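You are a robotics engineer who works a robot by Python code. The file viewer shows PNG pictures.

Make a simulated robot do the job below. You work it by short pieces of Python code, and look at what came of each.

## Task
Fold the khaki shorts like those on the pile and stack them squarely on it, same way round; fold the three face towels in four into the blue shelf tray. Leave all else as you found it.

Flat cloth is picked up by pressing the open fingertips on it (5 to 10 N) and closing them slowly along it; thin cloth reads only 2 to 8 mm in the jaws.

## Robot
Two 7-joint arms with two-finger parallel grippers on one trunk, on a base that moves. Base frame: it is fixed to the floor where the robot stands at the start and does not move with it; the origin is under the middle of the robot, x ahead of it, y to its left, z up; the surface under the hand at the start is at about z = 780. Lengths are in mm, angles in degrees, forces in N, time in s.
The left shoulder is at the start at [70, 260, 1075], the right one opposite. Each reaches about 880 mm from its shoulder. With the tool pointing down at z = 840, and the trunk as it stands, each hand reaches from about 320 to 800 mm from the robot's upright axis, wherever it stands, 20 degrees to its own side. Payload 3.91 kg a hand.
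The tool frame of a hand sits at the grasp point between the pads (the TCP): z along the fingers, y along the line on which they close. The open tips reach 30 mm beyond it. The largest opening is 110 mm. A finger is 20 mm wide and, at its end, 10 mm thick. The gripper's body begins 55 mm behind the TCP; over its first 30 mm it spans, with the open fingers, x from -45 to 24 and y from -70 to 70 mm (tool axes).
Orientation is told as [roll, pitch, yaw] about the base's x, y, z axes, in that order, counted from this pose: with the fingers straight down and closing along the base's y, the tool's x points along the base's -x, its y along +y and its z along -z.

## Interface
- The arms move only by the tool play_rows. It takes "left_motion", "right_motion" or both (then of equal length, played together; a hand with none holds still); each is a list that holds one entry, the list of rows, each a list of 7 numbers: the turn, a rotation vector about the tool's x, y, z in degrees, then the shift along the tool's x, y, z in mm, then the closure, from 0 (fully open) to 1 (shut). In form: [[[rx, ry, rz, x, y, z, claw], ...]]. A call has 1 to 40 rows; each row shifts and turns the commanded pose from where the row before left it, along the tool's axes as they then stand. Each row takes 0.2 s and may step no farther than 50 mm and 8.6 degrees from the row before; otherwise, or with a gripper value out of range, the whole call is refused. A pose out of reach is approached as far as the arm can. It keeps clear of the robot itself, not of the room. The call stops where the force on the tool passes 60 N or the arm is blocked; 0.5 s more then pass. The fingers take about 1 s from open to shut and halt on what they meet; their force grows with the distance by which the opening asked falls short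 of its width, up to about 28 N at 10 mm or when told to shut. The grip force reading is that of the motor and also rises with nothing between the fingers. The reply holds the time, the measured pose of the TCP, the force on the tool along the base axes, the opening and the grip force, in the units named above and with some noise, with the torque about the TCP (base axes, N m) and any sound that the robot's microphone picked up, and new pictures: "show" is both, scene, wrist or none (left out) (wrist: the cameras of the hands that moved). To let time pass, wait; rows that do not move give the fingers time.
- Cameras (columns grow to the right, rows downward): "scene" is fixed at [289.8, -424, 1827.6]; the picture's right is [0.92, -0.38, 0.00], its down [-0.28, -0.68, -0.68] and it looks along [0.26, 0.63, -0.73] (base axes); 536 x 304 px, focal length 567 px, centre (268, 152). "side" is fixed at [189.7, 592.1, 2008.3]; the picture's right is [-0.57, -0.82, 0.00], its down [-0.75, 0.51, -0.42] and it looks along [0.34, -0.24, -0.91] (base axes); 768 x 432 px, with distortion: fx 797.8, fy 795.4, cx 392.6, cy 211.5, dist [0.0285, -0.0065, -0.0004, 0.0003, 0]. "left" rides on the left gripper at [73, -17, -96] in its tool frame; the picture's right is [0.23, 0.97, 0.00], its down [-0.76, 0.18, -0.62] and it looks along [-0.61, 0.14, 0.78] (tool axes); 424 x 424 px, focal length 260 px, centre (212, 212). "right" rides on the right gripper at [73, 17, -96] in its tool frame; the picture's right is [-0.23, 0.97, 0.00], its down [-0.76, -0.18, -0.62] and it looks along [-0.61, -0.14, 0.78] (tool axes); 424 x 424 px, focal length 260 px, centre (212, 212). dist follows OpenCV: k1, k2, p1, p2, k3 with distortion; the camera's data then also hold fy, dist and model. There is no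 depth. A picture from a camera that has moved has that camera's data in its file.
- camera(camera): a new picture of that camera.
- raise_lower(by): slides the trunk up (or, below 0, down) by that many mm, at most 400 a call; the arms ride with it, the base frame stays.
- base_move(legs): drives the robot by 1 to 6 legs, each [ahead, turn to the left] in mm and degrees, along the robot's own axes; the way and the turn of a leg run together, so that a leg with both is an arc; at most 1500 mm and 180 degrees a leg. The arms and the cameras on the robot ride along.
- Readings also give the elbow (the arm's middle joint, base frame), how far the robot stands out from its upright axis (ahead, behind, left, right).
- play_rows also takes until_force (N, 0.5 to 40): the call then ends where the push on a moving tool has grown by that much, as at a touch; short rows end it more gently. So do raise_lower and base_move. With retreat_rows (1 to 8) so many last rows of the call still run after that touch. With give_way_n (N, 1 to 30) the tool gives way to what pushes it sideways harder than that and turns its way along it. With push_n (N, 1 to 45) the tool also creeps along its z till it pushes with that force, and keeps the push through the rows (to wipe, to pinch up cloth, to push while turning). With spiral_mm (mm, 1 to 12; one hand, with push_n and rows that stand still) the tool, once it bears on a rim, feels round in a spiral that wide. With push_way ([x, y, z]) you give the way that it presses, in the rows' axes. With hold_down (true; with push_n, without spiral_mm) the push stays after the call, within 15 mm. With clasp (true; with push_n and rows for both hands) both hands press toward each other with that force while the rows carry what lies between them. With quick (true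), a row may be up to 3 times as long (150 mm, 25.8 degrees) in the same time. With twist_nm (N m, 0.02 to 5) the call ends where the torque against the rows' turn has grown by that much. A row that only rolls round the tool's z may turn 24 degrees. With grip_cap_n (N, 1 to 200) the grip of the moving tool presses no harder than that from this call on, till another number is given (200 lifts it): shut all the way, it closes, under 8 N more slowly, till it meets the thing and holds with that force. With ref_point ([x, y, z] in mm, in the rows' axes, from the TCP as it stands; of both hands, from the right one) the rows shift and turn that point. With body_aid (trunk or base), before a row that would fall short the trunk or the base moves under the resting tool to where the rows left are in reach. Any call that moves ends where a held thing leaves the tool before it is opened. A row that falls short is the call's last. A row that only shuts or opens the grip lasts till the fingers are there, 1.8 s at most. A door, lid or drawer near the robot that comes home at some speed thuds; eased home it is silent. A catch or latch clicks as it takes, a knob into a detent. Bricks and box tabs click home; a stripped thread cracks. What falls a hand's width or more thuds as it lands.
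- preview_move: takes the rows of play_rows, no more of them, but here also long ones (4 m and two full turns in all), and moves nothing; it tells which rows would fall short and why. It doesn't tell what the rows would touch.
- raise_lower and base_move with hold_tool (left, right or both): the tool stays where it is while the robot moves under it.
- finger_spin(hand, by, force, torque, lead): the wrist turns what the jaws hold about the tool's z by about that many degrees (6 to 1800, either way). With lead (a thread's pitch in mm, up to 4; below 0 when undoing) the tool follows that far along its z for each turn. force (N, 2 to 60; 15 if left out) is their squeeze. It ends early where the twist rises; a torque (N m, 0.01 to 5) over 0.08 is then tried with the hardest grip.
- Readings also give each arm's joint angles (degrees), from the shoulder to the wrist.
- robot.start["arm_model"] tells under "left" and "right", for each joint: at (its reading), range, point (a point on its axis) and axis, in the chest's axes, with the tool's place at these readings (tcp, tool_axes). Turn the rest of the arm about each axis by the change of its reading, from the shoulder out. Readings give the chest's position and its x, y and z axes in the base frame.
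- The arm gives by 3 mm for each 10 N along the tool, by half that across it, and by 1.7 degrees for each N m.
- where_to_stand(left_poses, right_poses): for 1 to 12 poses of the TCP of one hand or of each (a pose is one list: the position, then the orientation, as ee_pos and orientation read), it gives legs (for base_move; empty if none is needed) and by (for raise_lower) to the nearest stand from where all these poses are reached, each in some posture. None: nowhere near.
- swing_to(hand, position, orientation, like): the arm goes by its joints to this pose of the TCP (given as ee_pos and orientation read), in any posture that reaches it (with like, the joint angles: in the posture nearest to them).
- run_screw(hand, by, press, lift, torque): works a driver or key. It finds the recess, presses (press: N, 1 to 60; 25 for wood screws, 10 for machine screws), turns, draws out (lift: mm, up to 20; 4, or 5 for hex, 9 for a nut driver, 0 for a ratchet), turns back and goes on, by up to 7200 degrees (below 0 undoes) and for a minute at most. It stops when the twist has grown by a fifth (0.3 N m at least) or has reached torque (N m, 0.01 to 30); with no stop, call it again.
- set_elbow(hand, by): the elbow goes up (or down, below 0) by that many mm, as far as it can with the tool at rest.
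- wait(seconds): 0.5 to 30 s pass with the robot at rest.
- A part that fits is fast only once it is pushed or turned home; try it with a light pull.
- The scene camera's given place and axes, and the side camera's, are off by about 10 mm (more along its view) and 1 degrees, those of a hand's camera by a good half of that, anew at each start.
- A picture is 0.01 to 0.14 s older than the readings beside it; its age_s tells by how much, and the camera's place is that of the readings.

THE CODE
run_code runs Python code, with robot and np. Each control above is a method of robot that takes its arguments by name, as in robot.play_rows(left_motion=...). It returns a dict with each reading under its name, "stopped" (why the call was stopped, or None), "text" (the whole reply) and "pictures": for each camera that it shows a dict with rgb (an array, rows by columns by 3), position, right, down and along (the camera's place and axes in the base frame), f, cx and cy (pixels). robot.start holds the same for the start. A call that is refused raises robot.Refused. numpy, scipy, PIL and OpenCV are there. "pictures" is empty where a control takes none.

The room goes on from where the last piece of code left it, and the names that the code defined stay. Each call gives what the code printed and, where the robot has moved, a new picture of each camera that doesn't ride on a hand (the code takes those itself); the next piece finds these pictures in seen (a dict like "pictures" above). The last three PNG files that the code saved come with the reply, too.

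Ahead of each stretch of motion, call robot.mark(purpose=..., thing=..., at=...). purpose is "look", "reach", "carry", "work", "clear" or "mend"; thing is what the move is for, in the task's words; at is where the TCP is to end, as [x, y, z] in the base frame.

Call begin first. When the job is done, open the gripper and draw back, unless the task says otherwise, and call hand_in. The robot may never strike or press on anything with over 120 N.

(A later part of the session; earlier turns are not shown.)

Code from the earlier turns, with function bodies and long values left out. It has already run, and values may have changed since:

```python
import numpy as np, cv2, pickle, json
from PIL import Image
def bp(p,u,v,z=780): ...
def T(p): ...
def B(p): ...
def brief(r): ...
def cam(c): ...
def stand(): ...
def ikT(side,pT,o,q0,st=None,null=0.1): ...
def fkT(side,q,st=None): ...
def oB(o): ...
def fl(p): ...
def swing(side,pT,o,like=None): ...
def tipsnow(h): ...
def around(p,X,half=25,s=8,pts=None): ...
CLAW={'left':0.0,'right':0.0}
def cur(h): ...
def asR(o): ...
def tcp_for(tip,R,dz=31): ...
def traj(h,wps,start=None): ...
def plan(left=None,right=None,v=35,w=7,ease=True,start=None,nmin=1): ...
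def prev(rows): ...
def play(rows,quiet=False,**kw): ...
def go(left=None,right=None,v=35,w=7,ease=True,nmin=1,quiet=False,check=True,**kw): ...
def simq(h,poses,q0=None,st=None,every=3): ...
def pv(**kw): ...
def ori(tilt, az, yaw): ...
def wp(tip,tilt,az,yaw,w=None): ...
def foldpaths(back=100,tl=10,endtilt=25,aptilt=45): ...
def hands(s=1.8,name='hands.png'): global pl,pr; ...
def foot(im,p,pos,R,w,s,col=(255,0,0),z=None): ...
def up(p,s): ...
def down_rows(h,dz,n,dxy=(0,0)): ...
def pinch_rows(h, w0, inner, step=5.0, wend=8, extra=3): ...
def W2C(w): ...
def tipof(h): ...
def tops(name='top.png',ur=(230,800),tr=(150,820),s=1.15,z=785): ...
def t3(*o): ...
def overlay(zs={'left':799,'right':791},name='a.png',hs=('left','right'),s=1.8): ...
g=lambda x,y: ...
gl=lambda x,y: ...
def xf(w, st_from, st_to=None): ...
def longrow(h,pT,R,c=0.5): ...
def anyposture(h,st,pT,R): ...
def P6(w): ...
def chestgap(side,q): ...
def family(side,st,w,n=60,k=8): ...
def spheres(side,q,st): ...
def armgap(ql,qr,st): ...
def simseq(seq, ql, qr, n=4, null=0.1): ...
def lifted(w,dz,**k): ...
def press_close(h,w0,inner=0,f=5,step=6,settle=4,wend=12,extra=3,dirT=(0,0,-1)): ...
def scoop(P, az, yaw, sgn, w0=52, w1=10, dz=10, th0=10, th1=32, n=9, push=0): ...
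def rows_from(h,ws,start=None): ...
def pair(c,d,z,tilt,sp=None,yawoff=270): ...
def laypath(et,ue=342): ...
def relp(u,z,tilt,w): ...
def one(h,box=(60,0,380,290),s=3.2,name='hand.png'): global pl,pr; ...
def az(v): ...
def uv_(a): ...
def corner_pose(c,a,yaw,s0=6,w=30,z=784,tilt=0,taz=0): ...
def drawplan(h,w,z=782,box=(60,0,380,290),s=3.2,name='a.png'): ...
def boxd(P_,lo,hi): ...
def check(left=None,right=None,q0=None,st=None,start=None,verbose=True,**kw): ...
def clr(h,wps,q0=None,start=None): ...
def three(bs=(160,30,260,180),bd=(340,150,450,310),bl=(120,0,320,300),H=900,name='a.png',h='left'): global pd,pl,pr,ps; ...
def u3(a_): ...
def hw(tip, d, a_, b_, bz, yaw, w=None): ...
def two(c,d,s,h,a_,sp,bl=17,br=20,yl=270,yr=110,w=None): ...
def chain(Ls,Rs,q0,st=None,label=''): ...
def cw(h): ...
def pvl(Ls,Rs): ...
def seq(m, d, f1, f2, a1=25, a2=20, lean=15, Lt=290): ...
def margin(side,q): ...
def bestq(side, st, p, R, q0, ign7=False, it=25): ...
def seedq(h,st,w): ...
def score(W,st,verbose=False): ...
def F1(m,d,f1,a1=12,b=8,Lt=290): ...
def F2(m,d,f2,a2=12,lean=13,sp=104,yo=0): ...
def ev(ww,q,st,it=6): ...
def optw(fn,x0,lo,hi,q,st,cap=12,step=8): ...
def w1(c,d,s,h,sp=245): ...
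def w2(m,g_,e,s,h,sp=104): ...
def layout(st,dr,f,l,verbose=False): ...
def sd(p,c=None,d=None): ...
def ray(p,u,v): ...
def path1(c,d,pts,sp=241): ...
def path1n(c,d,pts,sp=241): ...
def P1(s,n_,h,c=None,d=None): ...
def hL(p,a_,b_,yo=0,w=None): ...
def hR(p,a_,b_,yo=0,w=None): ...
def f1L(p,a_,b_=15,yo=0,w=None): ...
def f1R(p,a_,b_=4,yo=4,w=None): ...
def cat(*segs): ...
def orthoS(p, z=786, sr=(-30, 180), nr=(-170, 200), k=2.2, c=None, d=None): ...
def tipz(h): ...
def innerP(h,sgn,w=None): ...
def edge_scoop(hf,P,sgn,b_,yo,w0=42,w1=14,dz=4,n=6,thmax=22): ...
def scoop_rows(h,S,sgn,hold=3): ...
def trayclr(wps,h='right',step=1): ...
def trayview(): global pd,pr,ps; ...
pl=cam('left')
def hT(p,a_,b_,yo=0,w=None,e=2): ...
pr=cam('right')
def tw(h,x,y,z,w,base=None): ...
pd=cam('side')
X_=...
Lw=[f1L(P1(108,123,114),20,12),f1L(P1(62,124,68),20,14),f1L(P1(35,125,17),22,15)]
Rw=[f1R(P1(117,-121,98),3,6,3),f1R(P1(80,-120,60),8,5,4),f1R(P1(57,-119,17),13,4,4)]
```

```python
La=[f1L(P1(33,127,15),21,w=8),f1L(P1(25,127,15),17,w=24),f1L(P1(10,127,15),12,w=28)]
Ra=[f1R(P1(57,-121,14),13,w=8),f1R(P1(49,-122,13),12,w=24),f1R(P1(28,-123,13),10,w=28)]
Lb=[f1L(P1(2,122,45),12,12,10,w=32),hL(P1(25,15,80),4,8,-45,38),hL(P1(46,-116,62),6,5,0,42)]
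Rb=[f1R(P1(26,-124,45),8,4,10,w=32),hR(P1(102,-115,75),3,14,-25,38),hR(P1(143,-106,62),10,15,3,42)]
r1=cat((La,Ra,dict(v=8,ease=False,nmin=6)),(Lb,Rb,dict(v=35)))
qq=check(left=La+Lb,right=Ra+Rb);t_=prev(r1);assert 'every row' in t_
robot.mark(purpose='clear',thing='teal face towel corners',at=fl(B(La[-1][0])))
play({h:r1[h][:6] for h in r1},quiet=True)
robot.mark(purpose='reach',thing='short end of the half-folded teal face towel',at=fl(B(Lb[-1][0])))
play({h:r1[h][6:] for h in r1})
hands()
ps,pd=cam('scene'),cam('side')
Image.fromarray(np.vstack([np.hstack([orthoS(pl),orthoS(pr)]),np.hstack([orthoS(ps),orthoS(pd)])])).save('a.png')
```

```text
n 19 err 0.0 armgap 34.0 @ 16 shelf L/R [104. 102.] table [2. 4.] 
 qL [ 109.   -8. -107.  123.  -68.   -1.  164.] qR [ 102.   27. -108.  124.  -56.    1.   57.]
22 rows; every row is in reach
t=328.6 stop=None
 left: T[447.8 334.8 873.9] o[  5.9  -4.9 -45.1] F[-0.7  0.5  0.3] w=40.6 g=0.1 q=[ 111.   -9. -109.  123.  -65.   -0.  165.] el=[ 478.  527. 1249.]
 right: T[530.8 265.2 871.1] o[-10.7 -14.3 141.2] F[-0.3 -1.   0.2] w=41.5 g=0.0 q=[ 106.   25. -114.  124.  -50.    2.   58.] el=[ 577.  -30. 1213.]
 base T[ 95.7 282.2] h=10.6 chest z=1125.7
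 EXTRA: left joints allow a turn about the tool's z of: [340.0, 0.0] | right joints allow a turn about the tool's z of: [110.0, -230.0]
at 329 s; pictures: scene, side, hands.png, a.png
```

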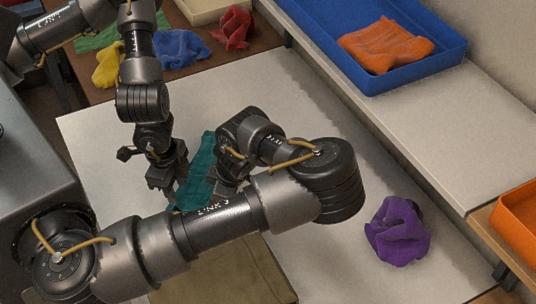

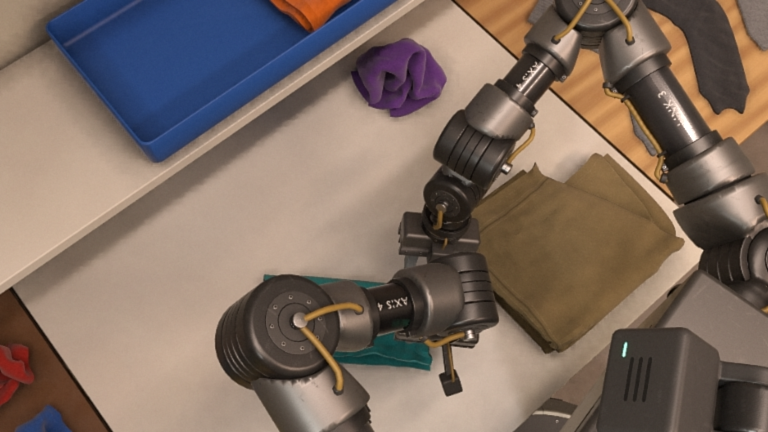

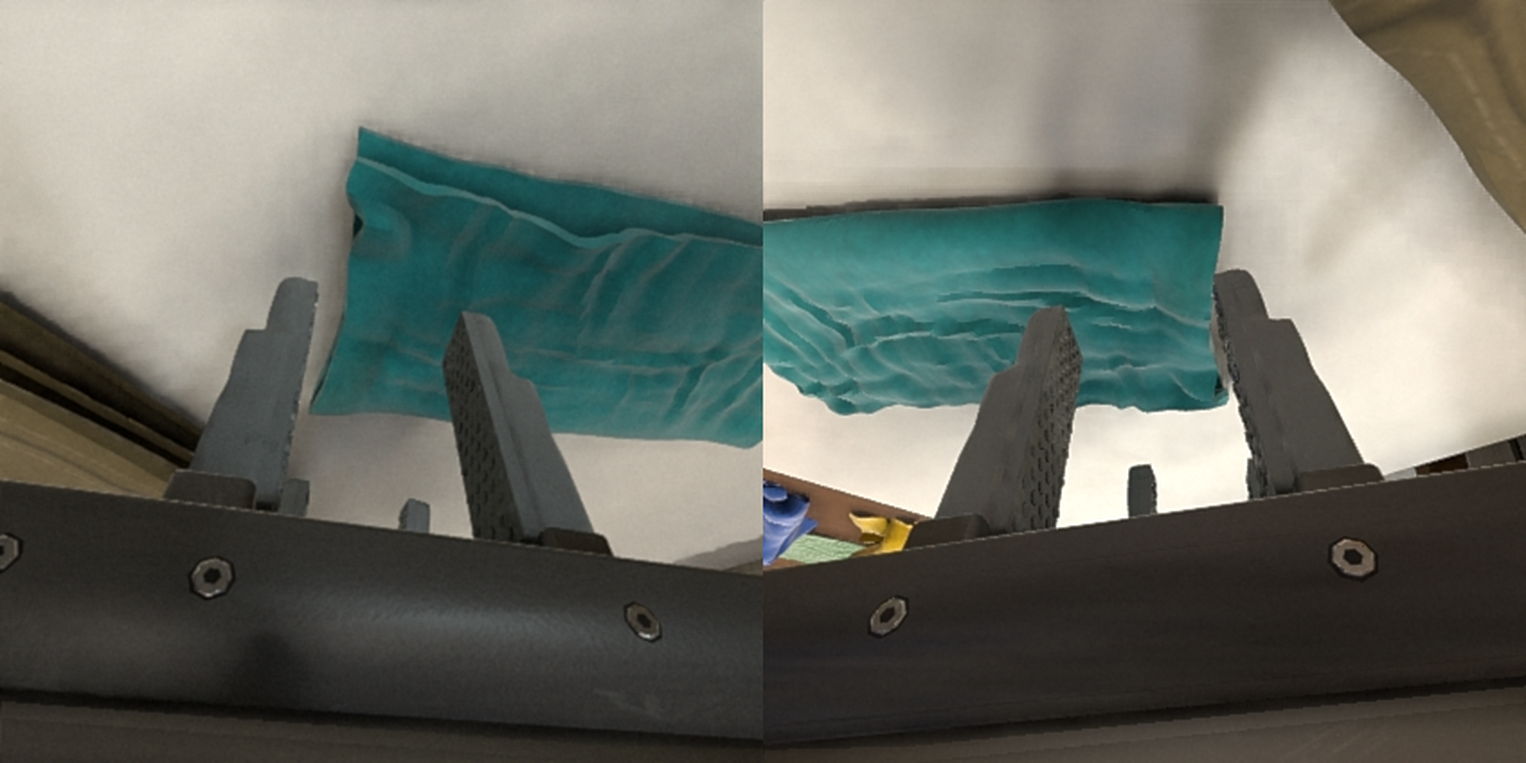

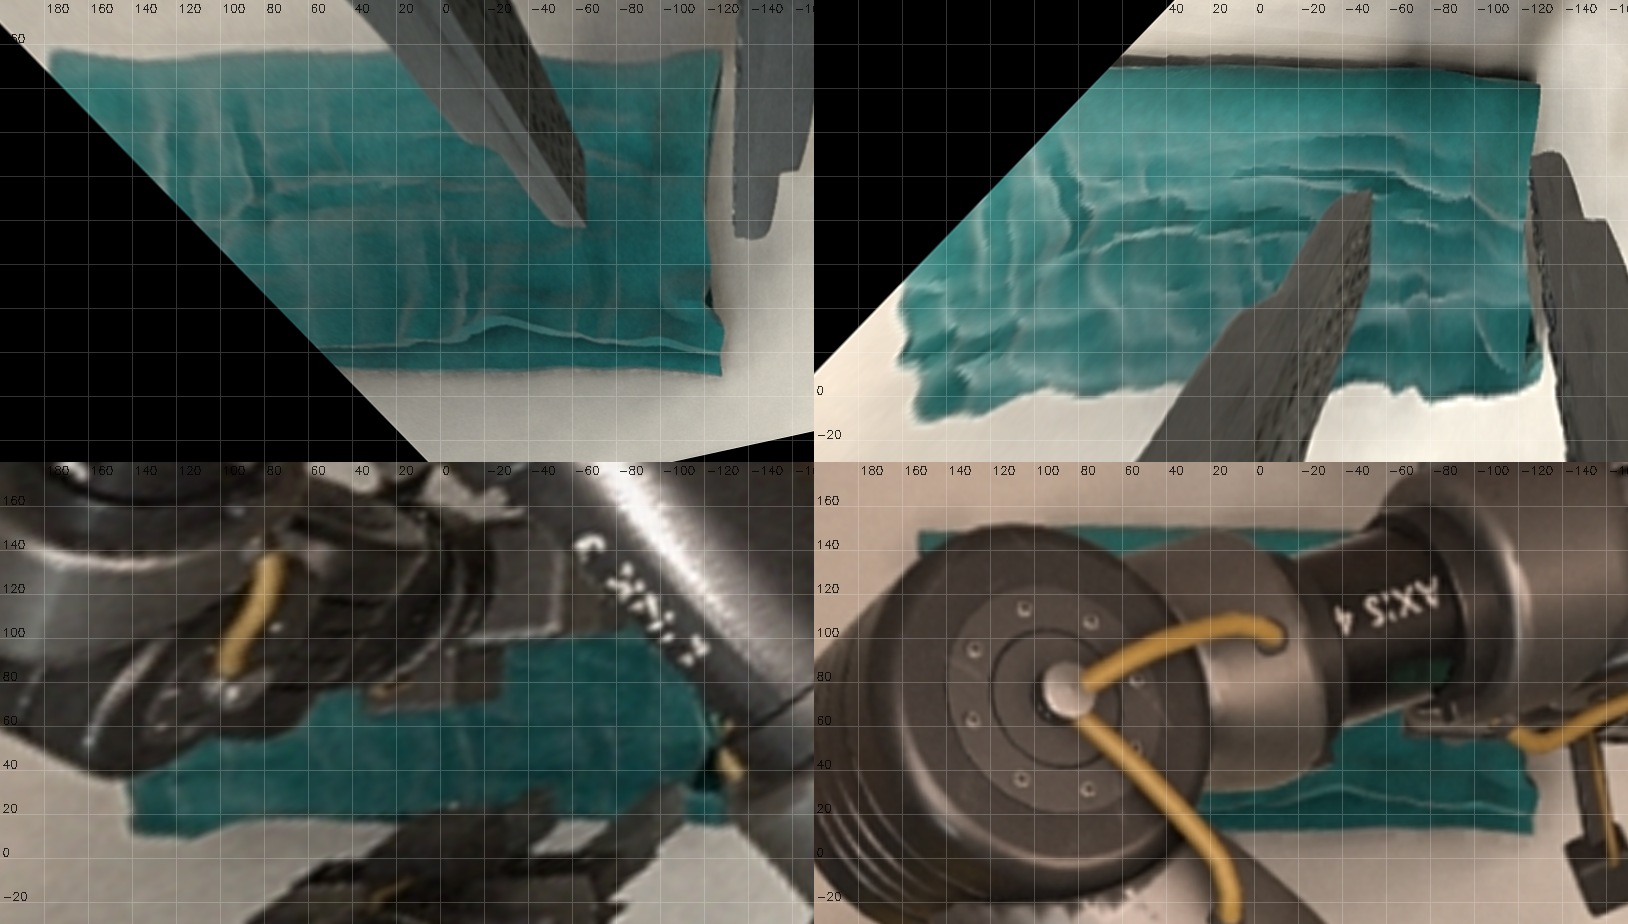

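```python
SL=edge_scoop(hL,P1(36,-91,9.5),+1,5,-3,dz=5.5);SR=edge_scoop(hR,P1(127,-92,15),-1,16,-3,dz=10)
qq=check(left=SL,right=SR)
robot.mark(purpose='reach',thing='short end of the half-folded teal face towel',at=fl(B(SL[-1][0])))
go(left=[SL[0]],right=[SR[0]],v=22,quiet=True)
r=play({'left':[[0,0,0,0,0,0,CLAW['left']]]*4,'right':[[0,0,0,0,0,0,CLAW['right']]]*4},push_n=4.5)
print(tipz('left'),tipz('right'))
hands()
```

```text
n 7 err 0.0 armgap 31.0 @ 2 shelf L/R [192.  95.] table [-3. -2.] 
 qL [ 104.  -15. -116.  122.  -71.  -11.  166.] qR [  92.   29. -110.  128.  -47.  -20.   55.]
t=331.4 stop=None
 left: T[442.4 345.2 814.3] o[  6.5  -4.6 -48. ] F[-0.5  0.8  2.8] w=40.7 g=0.7 q=[ 104.  -11. -116.  122.  -63.   -9.  162.] el=[ 490.  521. 1202.]
 right: T[513.1 273.2 816.5] o[-11.2 -16.3 135.9] F[ 0.3 -1.8  6.3] w=41.3 g=0.0 q=[  99.   24. -117.  124.  -46.   -8.   61.] el=[ 587.  -19. 1166.]
 base T[ 95.7 282.2] h=10.6 chest z=1126.1
 EXTRA: left joints allow a turn about the tool's z of: [330.0, -10.0] | right joints allow a turn about the tool's z of: [110.0, -230.0]
{1: np.float64(6.1), -1: np.float64(0.6)} {1: np.float64(0.1), -1: np.float64(9.3)}
at 331 s; pictures: scene, side, hands.png
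```

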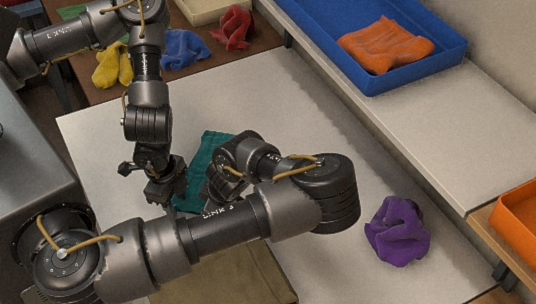

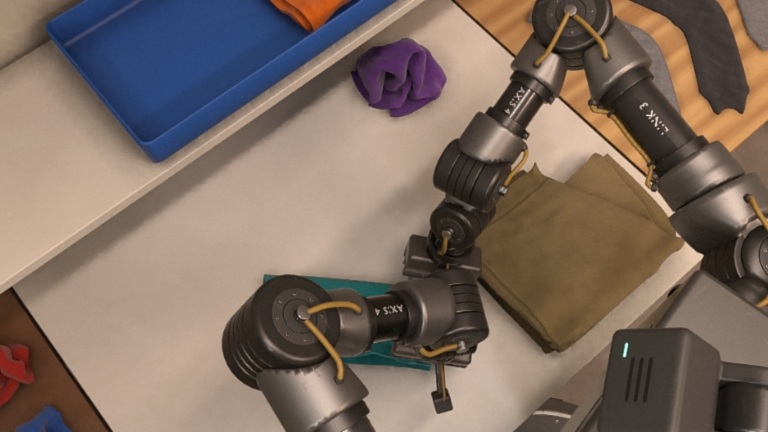

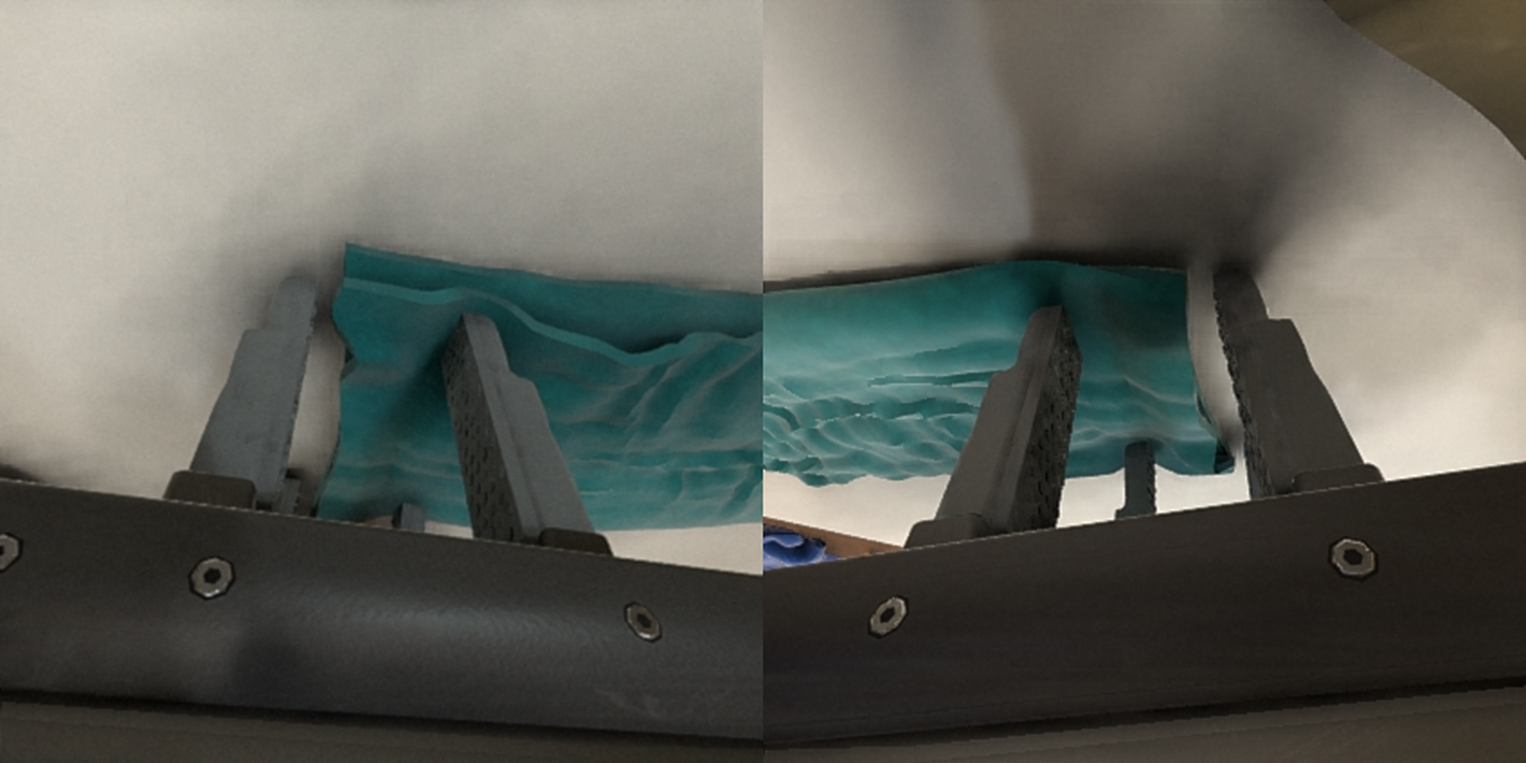

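```python
SL=edge_scoop(hL,innerP('left',1,42)-[0,0,0.7],+1,5,-3,dz=5.2);SR=edge_scoop(hR,innerP('right',-1,42)-[0,0,0.7],-1,16,-3,dz=8.7)
rr={'left':scoop_rows('left',SL,1),'right':scoop_rows('right',SR,-1)}
r=play(rr,push_n=5.5)
print(tipz('left'),tipz('right'),sd(tipof('left')),sd(tipof('right')))
hands()
```

```text
t=333.8 stop=None
 left: T[451.  352.5 814.2] o[ 14.2  -4.4 -48.5] F[-1.  -0.6  5.6] w=7.5 g=25.8 q=[ 106.  -16. -118.  122.  -68.  -11.  166.] el=[ 484.  488. 1208.]
 right: T[521.1 280.3 814.7] o[-22.1 -15.8 138.8] F[-0.7 -2.4  2.5] w=10.0 g=28.2 q=[  95.   27. -116.  128.  -42.  -20.   55.] el=[ 584.  -42. 1145.]
 base T[ 95.7 282.2] h=10.6 chest z=1126.0
 EXTRA: left joints allow a turn about the tool's z of: [290.0, 0.0] | right joints allow a turn about the tool's z of: [110.0, -220.0]
{1: np.float64(5.4), -1: np.float64(1.6)} {1: np.float64(0.5), -1: np.float64(7.0)} [ 36.1 -96.9] [125.5 -95.7]
at 334 s; pictures: scene, side, hands.png
```

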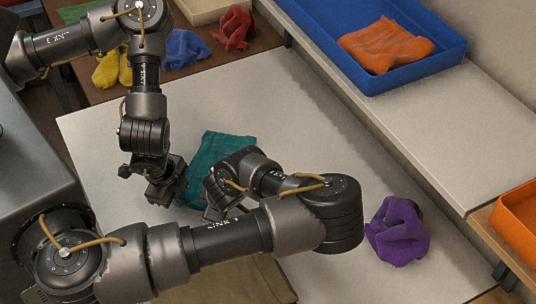

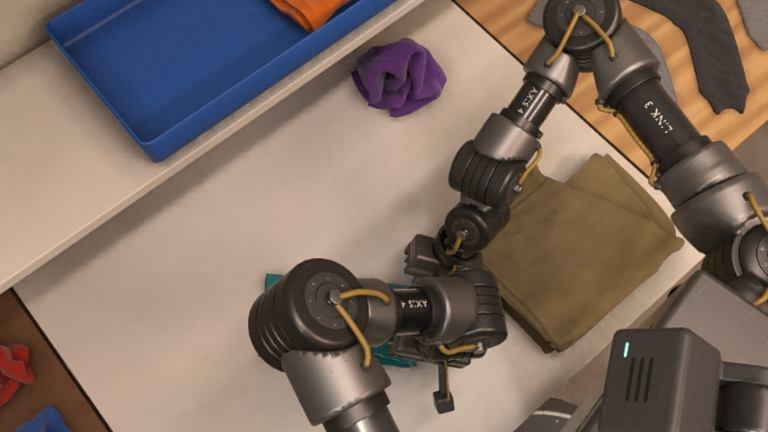

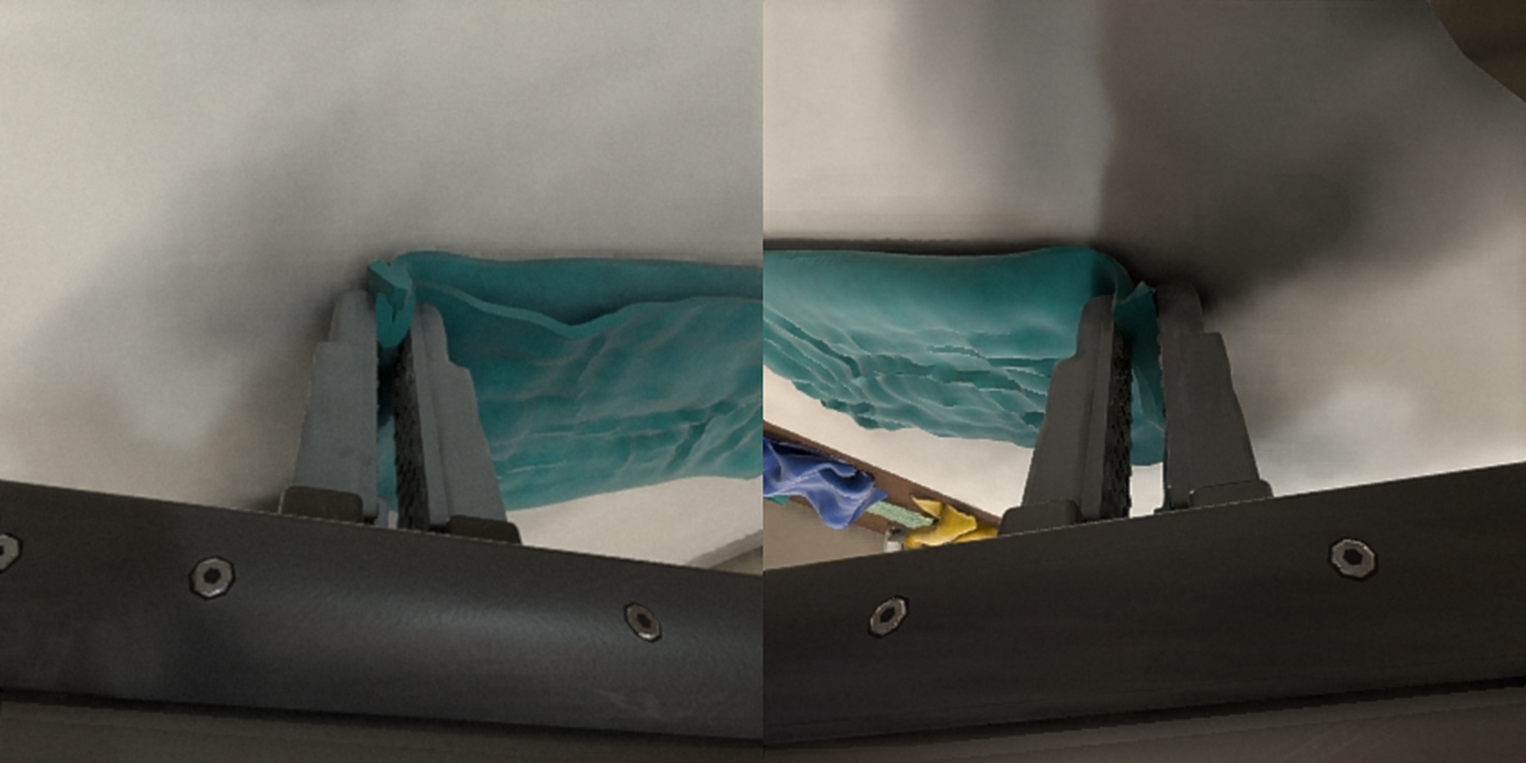

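```python
Lw=[hL(P1(36,-69,48),10,6,-3),hL(P1(36,-30,86),5,9,-2),hL(P1(36,16,98),-2,11,0)]
Rw=[hR(P1(126,-68,48),15,16,-3),hR(P1(127,-28,86),9,16,-2),hR(P1(128,18,98),3,16,0)]
Lw2=[hL(P1(36,57,85),-9,11,0),hL(P1(36,94,54),-15,11,0),hL(P1(36,111,28),-18,11,0)]
Rw2=[hR(P1(129,60,85),-1,17,0),hR(P1(130,97,54),-3,18,0),hR(P1(130,116,30),-3,19,0)]
qq=check(left=Lw+Lw2,right=Rw+Rw2);print(pv(left=Lw+Lw2,right=Rw+Rw2))
robot.mark(purpose='work',thing='teal face towel: second fold',at=fl(B(Lw2[-1][0])))
go(left=Lw,right=Rw,v=20)
hands()
```

```text
n 12 err 0.0 armgap 32.0 @ 0 shelf L/R [83. -0.] table [-5. -6.] 
 qL [  97.   25. -112.   90.  -56.   22.  105.] qR [  95.  -16. -131.   37.  -56.   54.   32.]
every row is in reach
t=336.5 stop=None
 left: T[535.1 442.1 906.3] o[ -2.2 -10.9 -44. ] F[-0.5  0.4  0. ] w=7.0 g=24.5 q=[ 111.   17. -112.  118.  -58.    5.  136.] el=[ 447.  698. 1251.]
 right: T[608.9 366.8 907.3] o[ -3.4 -16.1 136.5] F[-0.4 -0.5 -0.3] w=9.8 g=27.0 q=[ 108.    8. -113.   91.  -54.   25.   53.] el=[ 577.   81. 1230.]
 base T[ 95.7 282.2] h=10.6 chest z=1126.0
 EXTRA: left joints allow a turn about the tool's z of: [310.0, -30.0] | right joints allow a turn about the tool's z of: [130.0, -240.0]
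at 337 s; pictures: scene, side, hands.png
```

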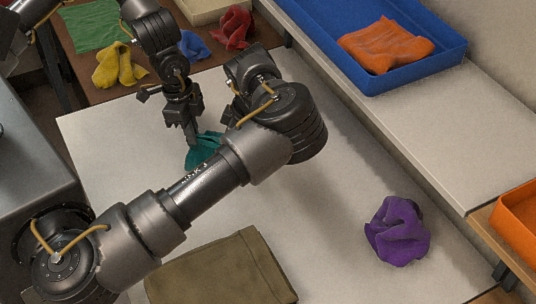

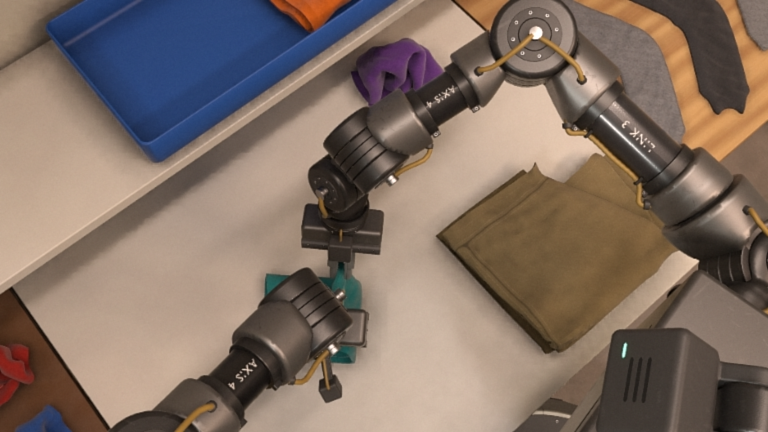

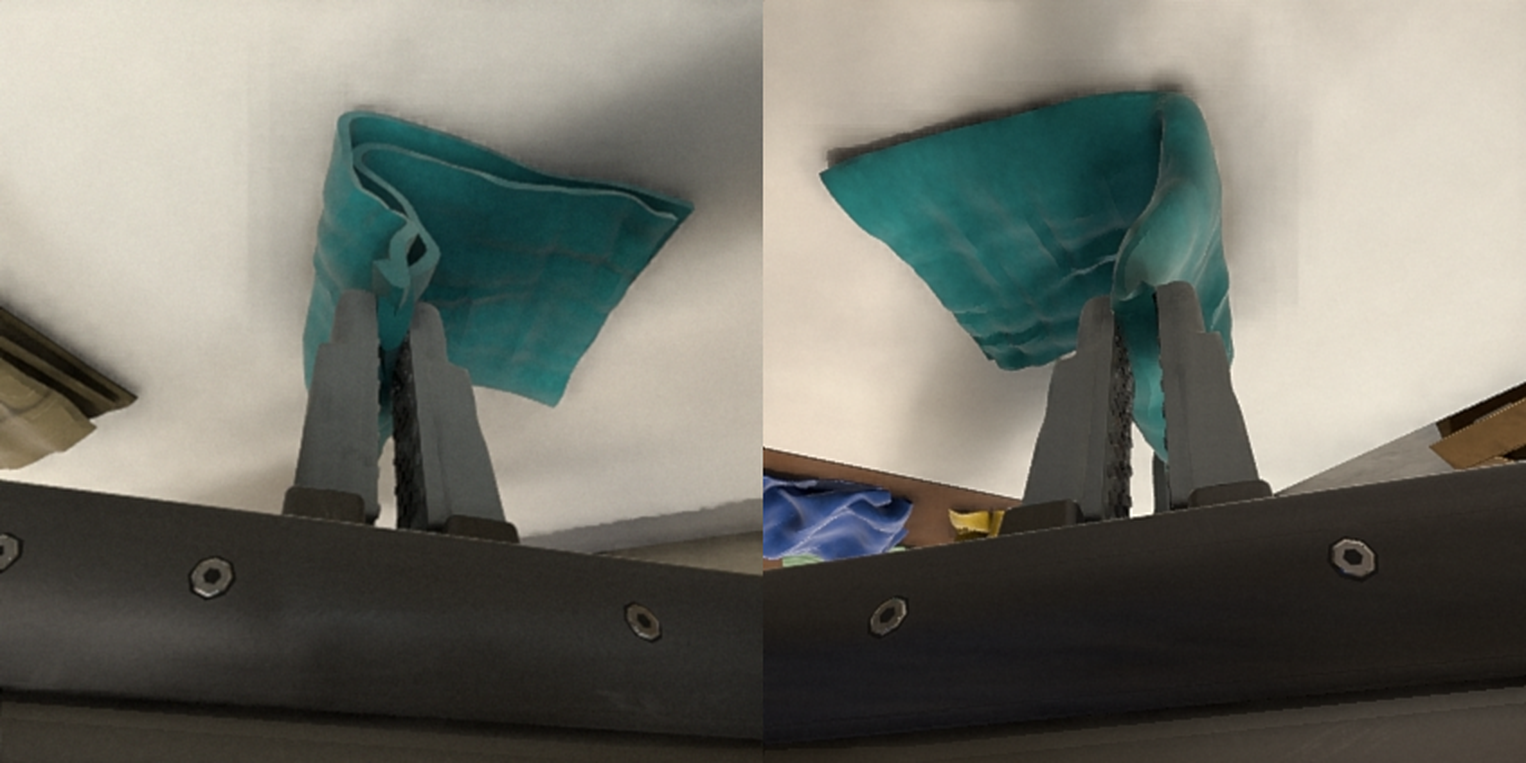

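```python
cL=sd(T(bp(pl,*gl(692,207),784)));cL2=sd(T(bp(pl,*gl(675,217),789)));print(cL,cL2,sd(t3((pl,*gl(555,406)),(pr,*g(821,175)))))
Lw2=[hL(P1(36,57,85),-9,11,0),hL(P1(35,94,54),-15,11,0),hL(P1(35,112,27),-18,11,0)]
Rw2=[hR(P1(128,60,85),1,17,0),hR(P1(129,97,54),-1,17,0),hR(P1(129,117,29),-2,18,0)]
qq=check(left=Lw2,right=Rw2)
go(left=Lw2,right=Rw2,v=18)
hands()
```

```text
[711.8 452.8 791.8] [array([-0.9, -0.8]), array([-1.7,  0.9])]
[ 14.7 144.3] [ 18.6 137.1] [149.4 149.8]
n 7 err 0.0 armgap 44.0 @ 0 shelf L/R [84.  4.] table [16. 25.] 
 qL [  98.   25. -113.   90.  -55.   22.  105.] qR [  96.  -15. -129.   41.  -56.   51.   33.]
t=339.0 stop=None
 left: T[605.2 517.6 835.5] o[-18.4 -10.5 -40.8] F[0.1 0.4 0.3] w=6.8 g=23.8 q=[ 100.   24. -118.   91.  -50.   24.  108.] el=[ 442.  745. 1175.]
 right: T[681.5 438.9 837.9] o[  2.  -17.7 135.2] F[-1.1  0.   0.2] w=9.8 g=26.9 q=[  97.  -15. -130.   44.  -52.   50.   37.] el=[ 546.  223. 1151.]
 base T[ 95.7 282.2] h=10.6 chest z=1124.7
 EXTRA: left joints allow a turn about the tool's z of: [290.0, -70.0] | right joints allow a turn about the tool's z of: [160.0, -230.0]
at 339 s; pictures: scene, side, hands.png
```

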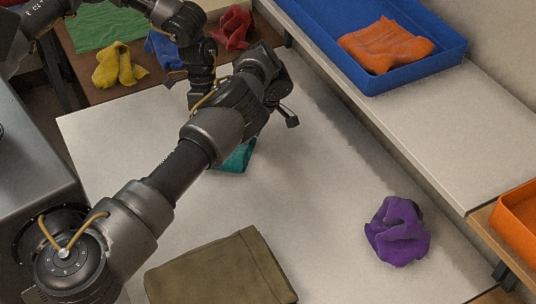

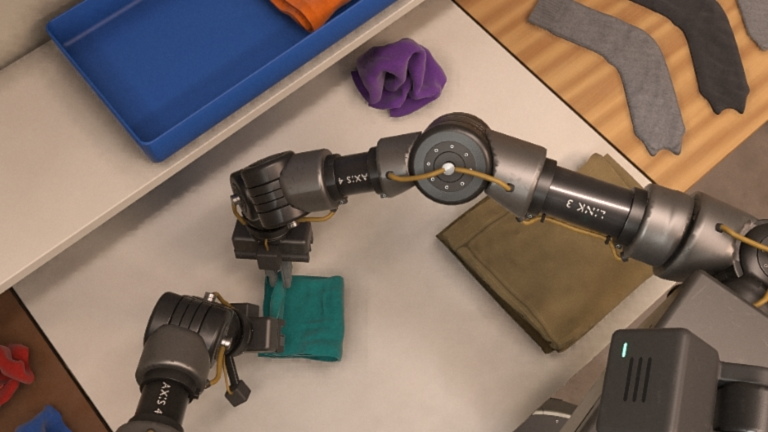

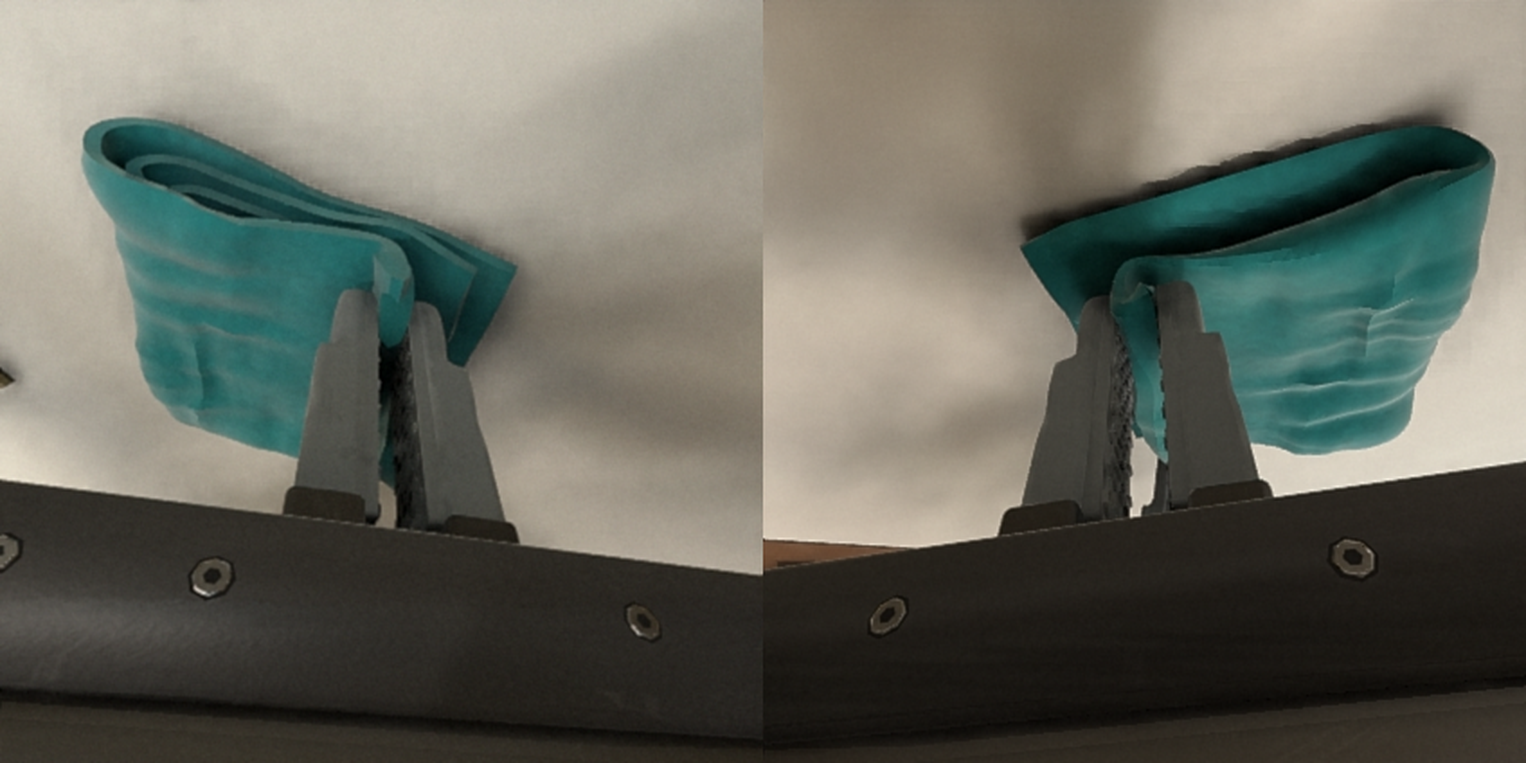

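```python
La=[hL(P1(35,114,23),-17,11,0,12),hL(P1(35,123,22),-12,11,0,27),hL(P1(35,156,22),-4,11,0,30)]
Ra=[hR(P1(129,119,26),-1,18,0,14),hR(P1(129,128,25),2,18,0,28),hR(P1(128,158,25),8,18,0,30)]
Lb=[hL(P1(28,168,60),-3,11,0,32),wp([545,595,905],25,-70,-55,38),wp([500,570,960],45,-80,-70,42)]
Rb=[hR(P1(122,156,54),16,15,0,34),hR(P1(104,88,84),17,8,0,44),hR(P1(82,26,72),16,0,0,52)]
r1=cat((La,Ra,dict(v=8,ease=False,nmin=7)),(Lb,Rb,dict(v=32)))
qq=check(left=La+Lb,right=Ra+Rb);t_=prev(r1);assert 'every row' in t_
robot.mark(purpose='clear',thing='teal face towel corners',at=fl(B(Ra[-1][0])))
play({h:r1[h][:7] for h in r1},quiet=True)
robot.mark(purpose='reach',thing='folded teal face towel',at=fl(B(Rb[-1][0])))
play({h:r1[h][7:] for h in r1})
hands()
ps,pd=cam('scene'),cam('side')
k=dict(sr=(-20,190),nr=(-25,195),k=2.5)
Image.fromarray(np.hstack([orthoS(pl,795,**k),orthoS(pr,795,**k),orthoS(pd,795,**k)])).save('b.png')
```

```text
n 14 err 0.0 armgap 48.0 @ 4 shelf L/R [79. 12.] table [13. 19.] 
 qL [ 106.   63. -101.  120.  -47.   29.   80.] qR [ 104.    0. -106.  103.  -65.   -5.   68.]
18 rows; every row is in reach
t=343.6 stop=None
 left: T[496.2 591.4 982.8] o[ -9.7 -44.  -66. ] F[-0.4  1.1  0.2] w=41.9 g=0.1 q=[ 115.   62. -114.  121.  -40.   29.   82.] el=[ 248.  901. 1200.]
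 right: T[571.1 405.  882.3] o[-16.   -0.2 135.5] F[ 0.2 -0.4  0.3] w=50.8 g=0.1 q=[ 108.   -1. -112.  104.  -58.   -2.   70.] el=[ 563.  142. 1234.]
 base T[ 95.7 282.2] h=10.6 chest z=1125.2
 EXTRA: left joints allow a turn about the tool's z of: [250.0, -90.0] | right joints allow a turn about the tool's z of: [110.0, -250.0]
at 344 s; pictures: scene, side, hands.png, b.png
```

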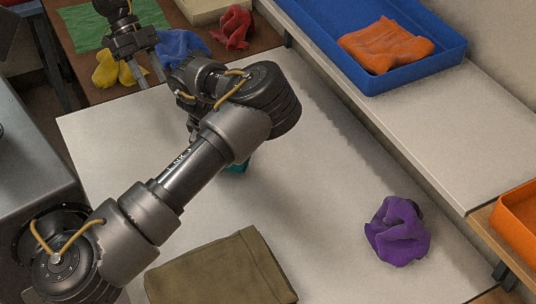

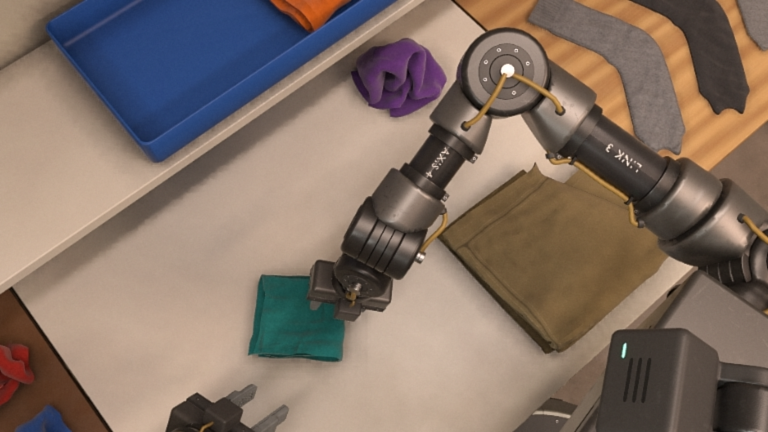

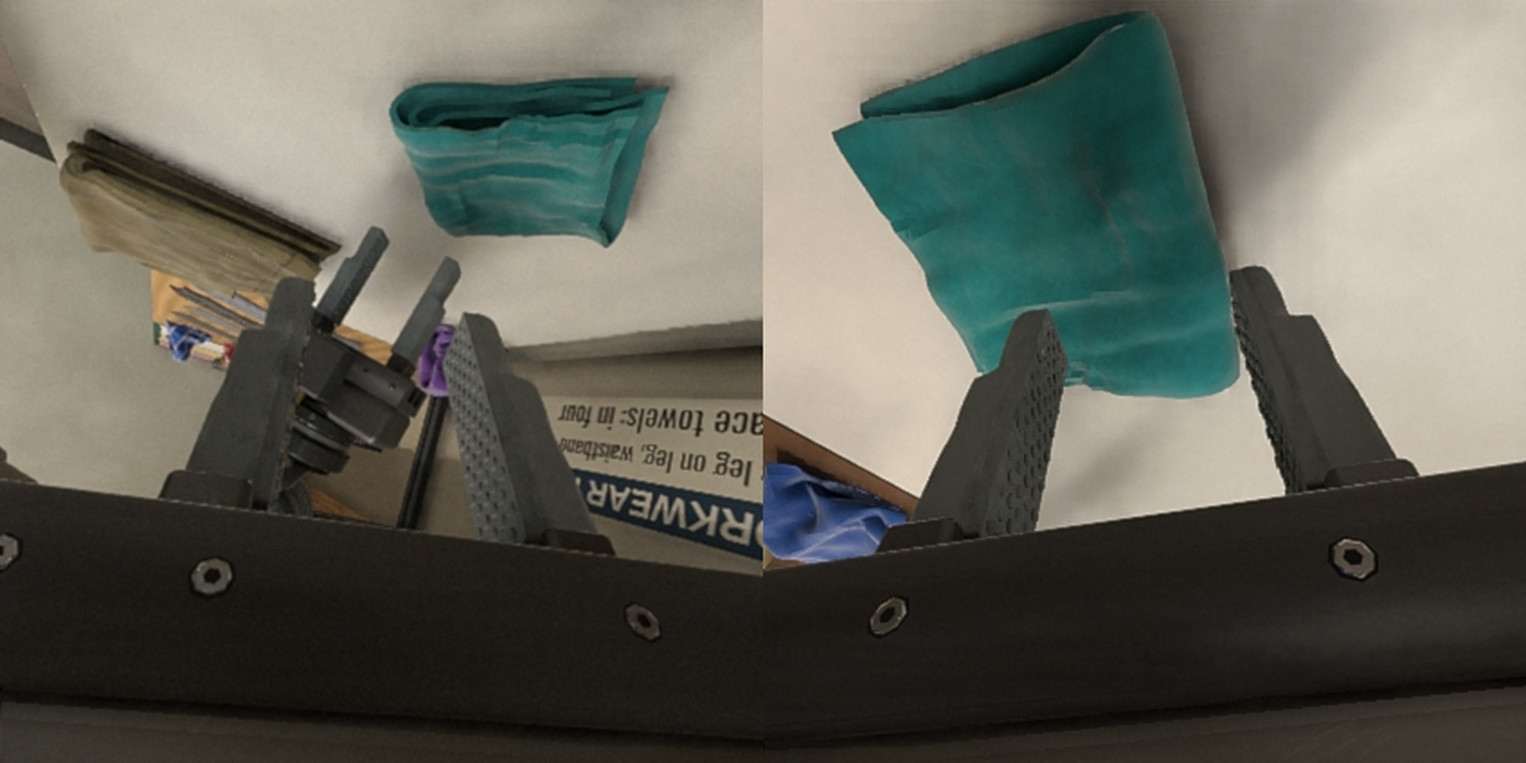

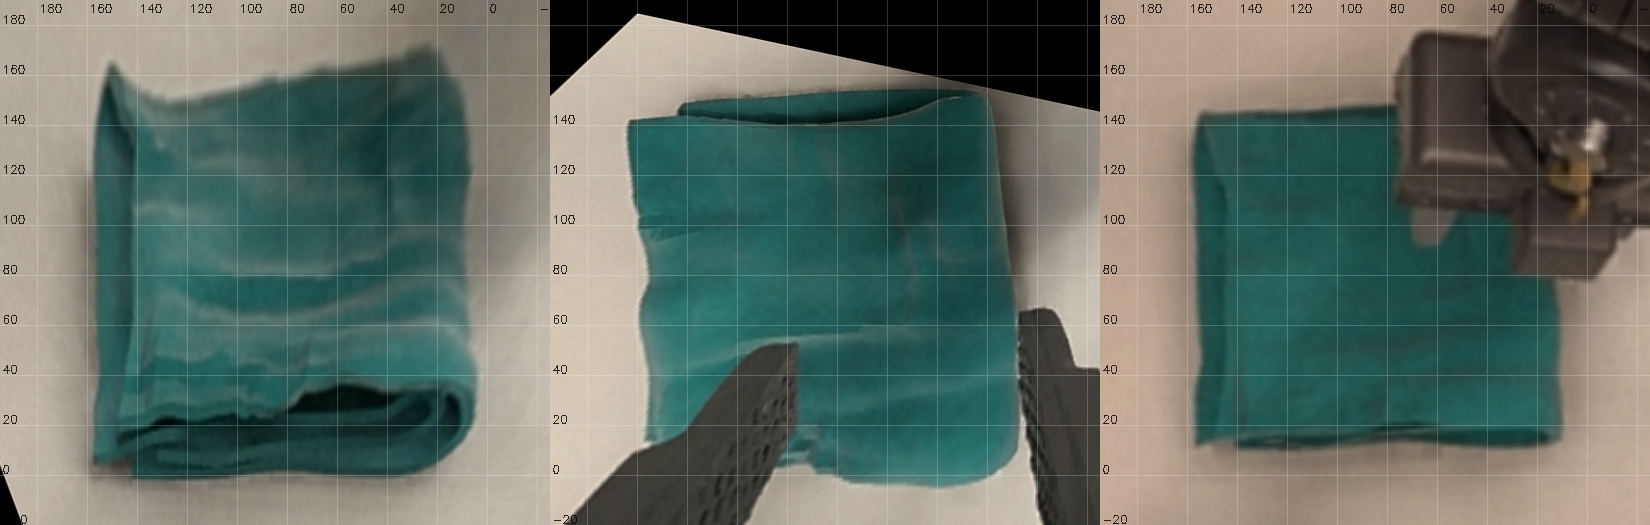

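```python
st2=(*stand()[:3],1385.)
for TT_ in(355,375):
  for cz in(1385.,1425.):
    q=np.array([120,15,-121,69,-58,-8,65.])
    for w_ in(wp([905,TT_,1366],52,0,90),wp([941,TT_,1324],57,0,90),wp([893,TT_,1276],46,0,90),wp([848,TT_,1238],34,0,90),wp([814,TT_,1204],21,0,90),wp([792,TT_,1206],8,0,90)):
        q,s=bestq('right',(*st2[:3],cz),w_[0],w_[1],q);print(TT_,cz,w_[0].round(),q.round(),round(s))
R_=hR(P1(0,0,0),15,0,0)[1];Pk=P1(80,54,18)
S0=(Pk-R_@[0,-52/2,30],R_,52)
robot.mark(purpose='reach',thing='folded teal face towel',at=fl(B(S0[0])))
go(right=[S0],v=22,quiet=True)
r=play({'right':[[0,0,0,0,0,0,CLAW['right']]]*3},push_n=5)
print(tipz('right'),r['right_torque'])
one('right',box=(0,0,424,300),s=2)
```

```text
355 1385.0 [ 881.  355. 1385.] [ 116.   -5. -112.   48.  -66.  -11.   64.] 18
355 1385.0 [ 915.  355. 1341.] [ 90.   0. -58.  46. -55. -62.  17.] 23
355 1385.0 [ 871.  355. 1298.] [ 79.  -4. -31.  52. -65. -83.  10.] 19
355 1385.0 [ 831.  355. 1264.] [  72.  -13.   -6.   52.  -73. -103.    4.] 10
355 1385.0 [ 803.  355. 1233.] [  63.  -13.  -18.   66.   -3. -111.  -55.] 4
355 1385.0 [ 788.  355. 1237.] [  61.  -15.  -16.   67.   13. -115.  -69.] -45
355 1425.0 [ 881.  355. 1385.] [ 113.   -4. -112.   52.  -64.  -15.   67.] 19
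355 1425.0 [ 915.  355. 1341.] [ 86.   1. -59.  50. -50. -64.  15.] 24
355 1425.0 [ 871.  355. 1298.] [ 76.  -2. -38.  54. -63. -78.  13.] 21
355 1425.0 [ 831.  355. 1264.] [ 69. -10. -13.  54. -71. -97.   6.] 13
355 1425.0 [ 803.  355. 1233.] [  69.  -16.    5.   45.  -77. -108.    5.] 7
355 1425.0 [ 788.  355. 1237.] [  79.  -15.   11.   22.  -77. -107.    7.] 7
375 1385.0 [ 881.  375. 1385.] [ 111.   -8. -100.   38.  -69.  -20.   54.] 15
375 1385.0 [ 915.  375. 1341.] [ 89.  -3. -54.  43. -48. -65.   9.] 20
375 1385.0 [ 871.  375. 1298.] [ 84.  -5. -40.  45. -66. -75.  17.] 18
375 1385.0 [ 831.  375. 1264.] [ 76. -12. -13.  46. -73. -96.  10.] 11
375 1385.0 [ 803.  375. 1233.] [  77.  -17.    3.   36.  -78. -106.    9.] 6
375 1385.0 [ 788.  375. 1237.] [ 89. -15.   2.  10. -69. -96.   4.] 8
375 1425.0 [ 881.  375. 1385.] [ 109.   -6. -102.   44.  -67.  -22.   58.] 17
375 1425.0 [ 915.  375. 1341.] [ 85.  -2. -58.  46. -45. -65.  10.] 21
375 1425.0 [ 871.  375. 1298.] [ 82.  -4. -47.  47. -64. -70.  21.] 19
375 1425.0 [ 831.  375. 1264.] [ 72. -10. -20.  48. -70. -91.  11.] 13
375 1425.0 [ 803.  375. 1233.] [  72.  -15.   -4.   39.  -75. -100.    9.] 8
375 1425.0 [ 788.  375. 1237.] [ 85. -14.  -4.  12. -71. -90.   6.] 9
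t=345.8 stop=None
 left: T[496.4 591.4 982.8] o[ -9.7 -43.9 -66. ] F[-0.5  1.   0.1] w=41.9 g=0.1 q=[ 115.   62. -114.  121.  -40.   29.   82.] el=[ 249.  901. 1200.]
 right: T[572.6 409.7 818.1] o[-14.8   0.  135.6] F[-0.1 -1.   3. ] w=50.8 g=0.0 q=[ 102.   -4. -117.   99.  -55.   -6.   67.] el=[ 569.  159. 1186.]
 base T[ 95.7 282.2] h=10.6 chest z=1125.3
 EXTRA: right joints allow a turn about the tool's z of: [110.0, -250.0]
{1: np.float64(0.6), -1: np.float64(15.6)} [0.02, 0.02, 0.03]
at 346 s; pictures: scene, side, hand.png
```

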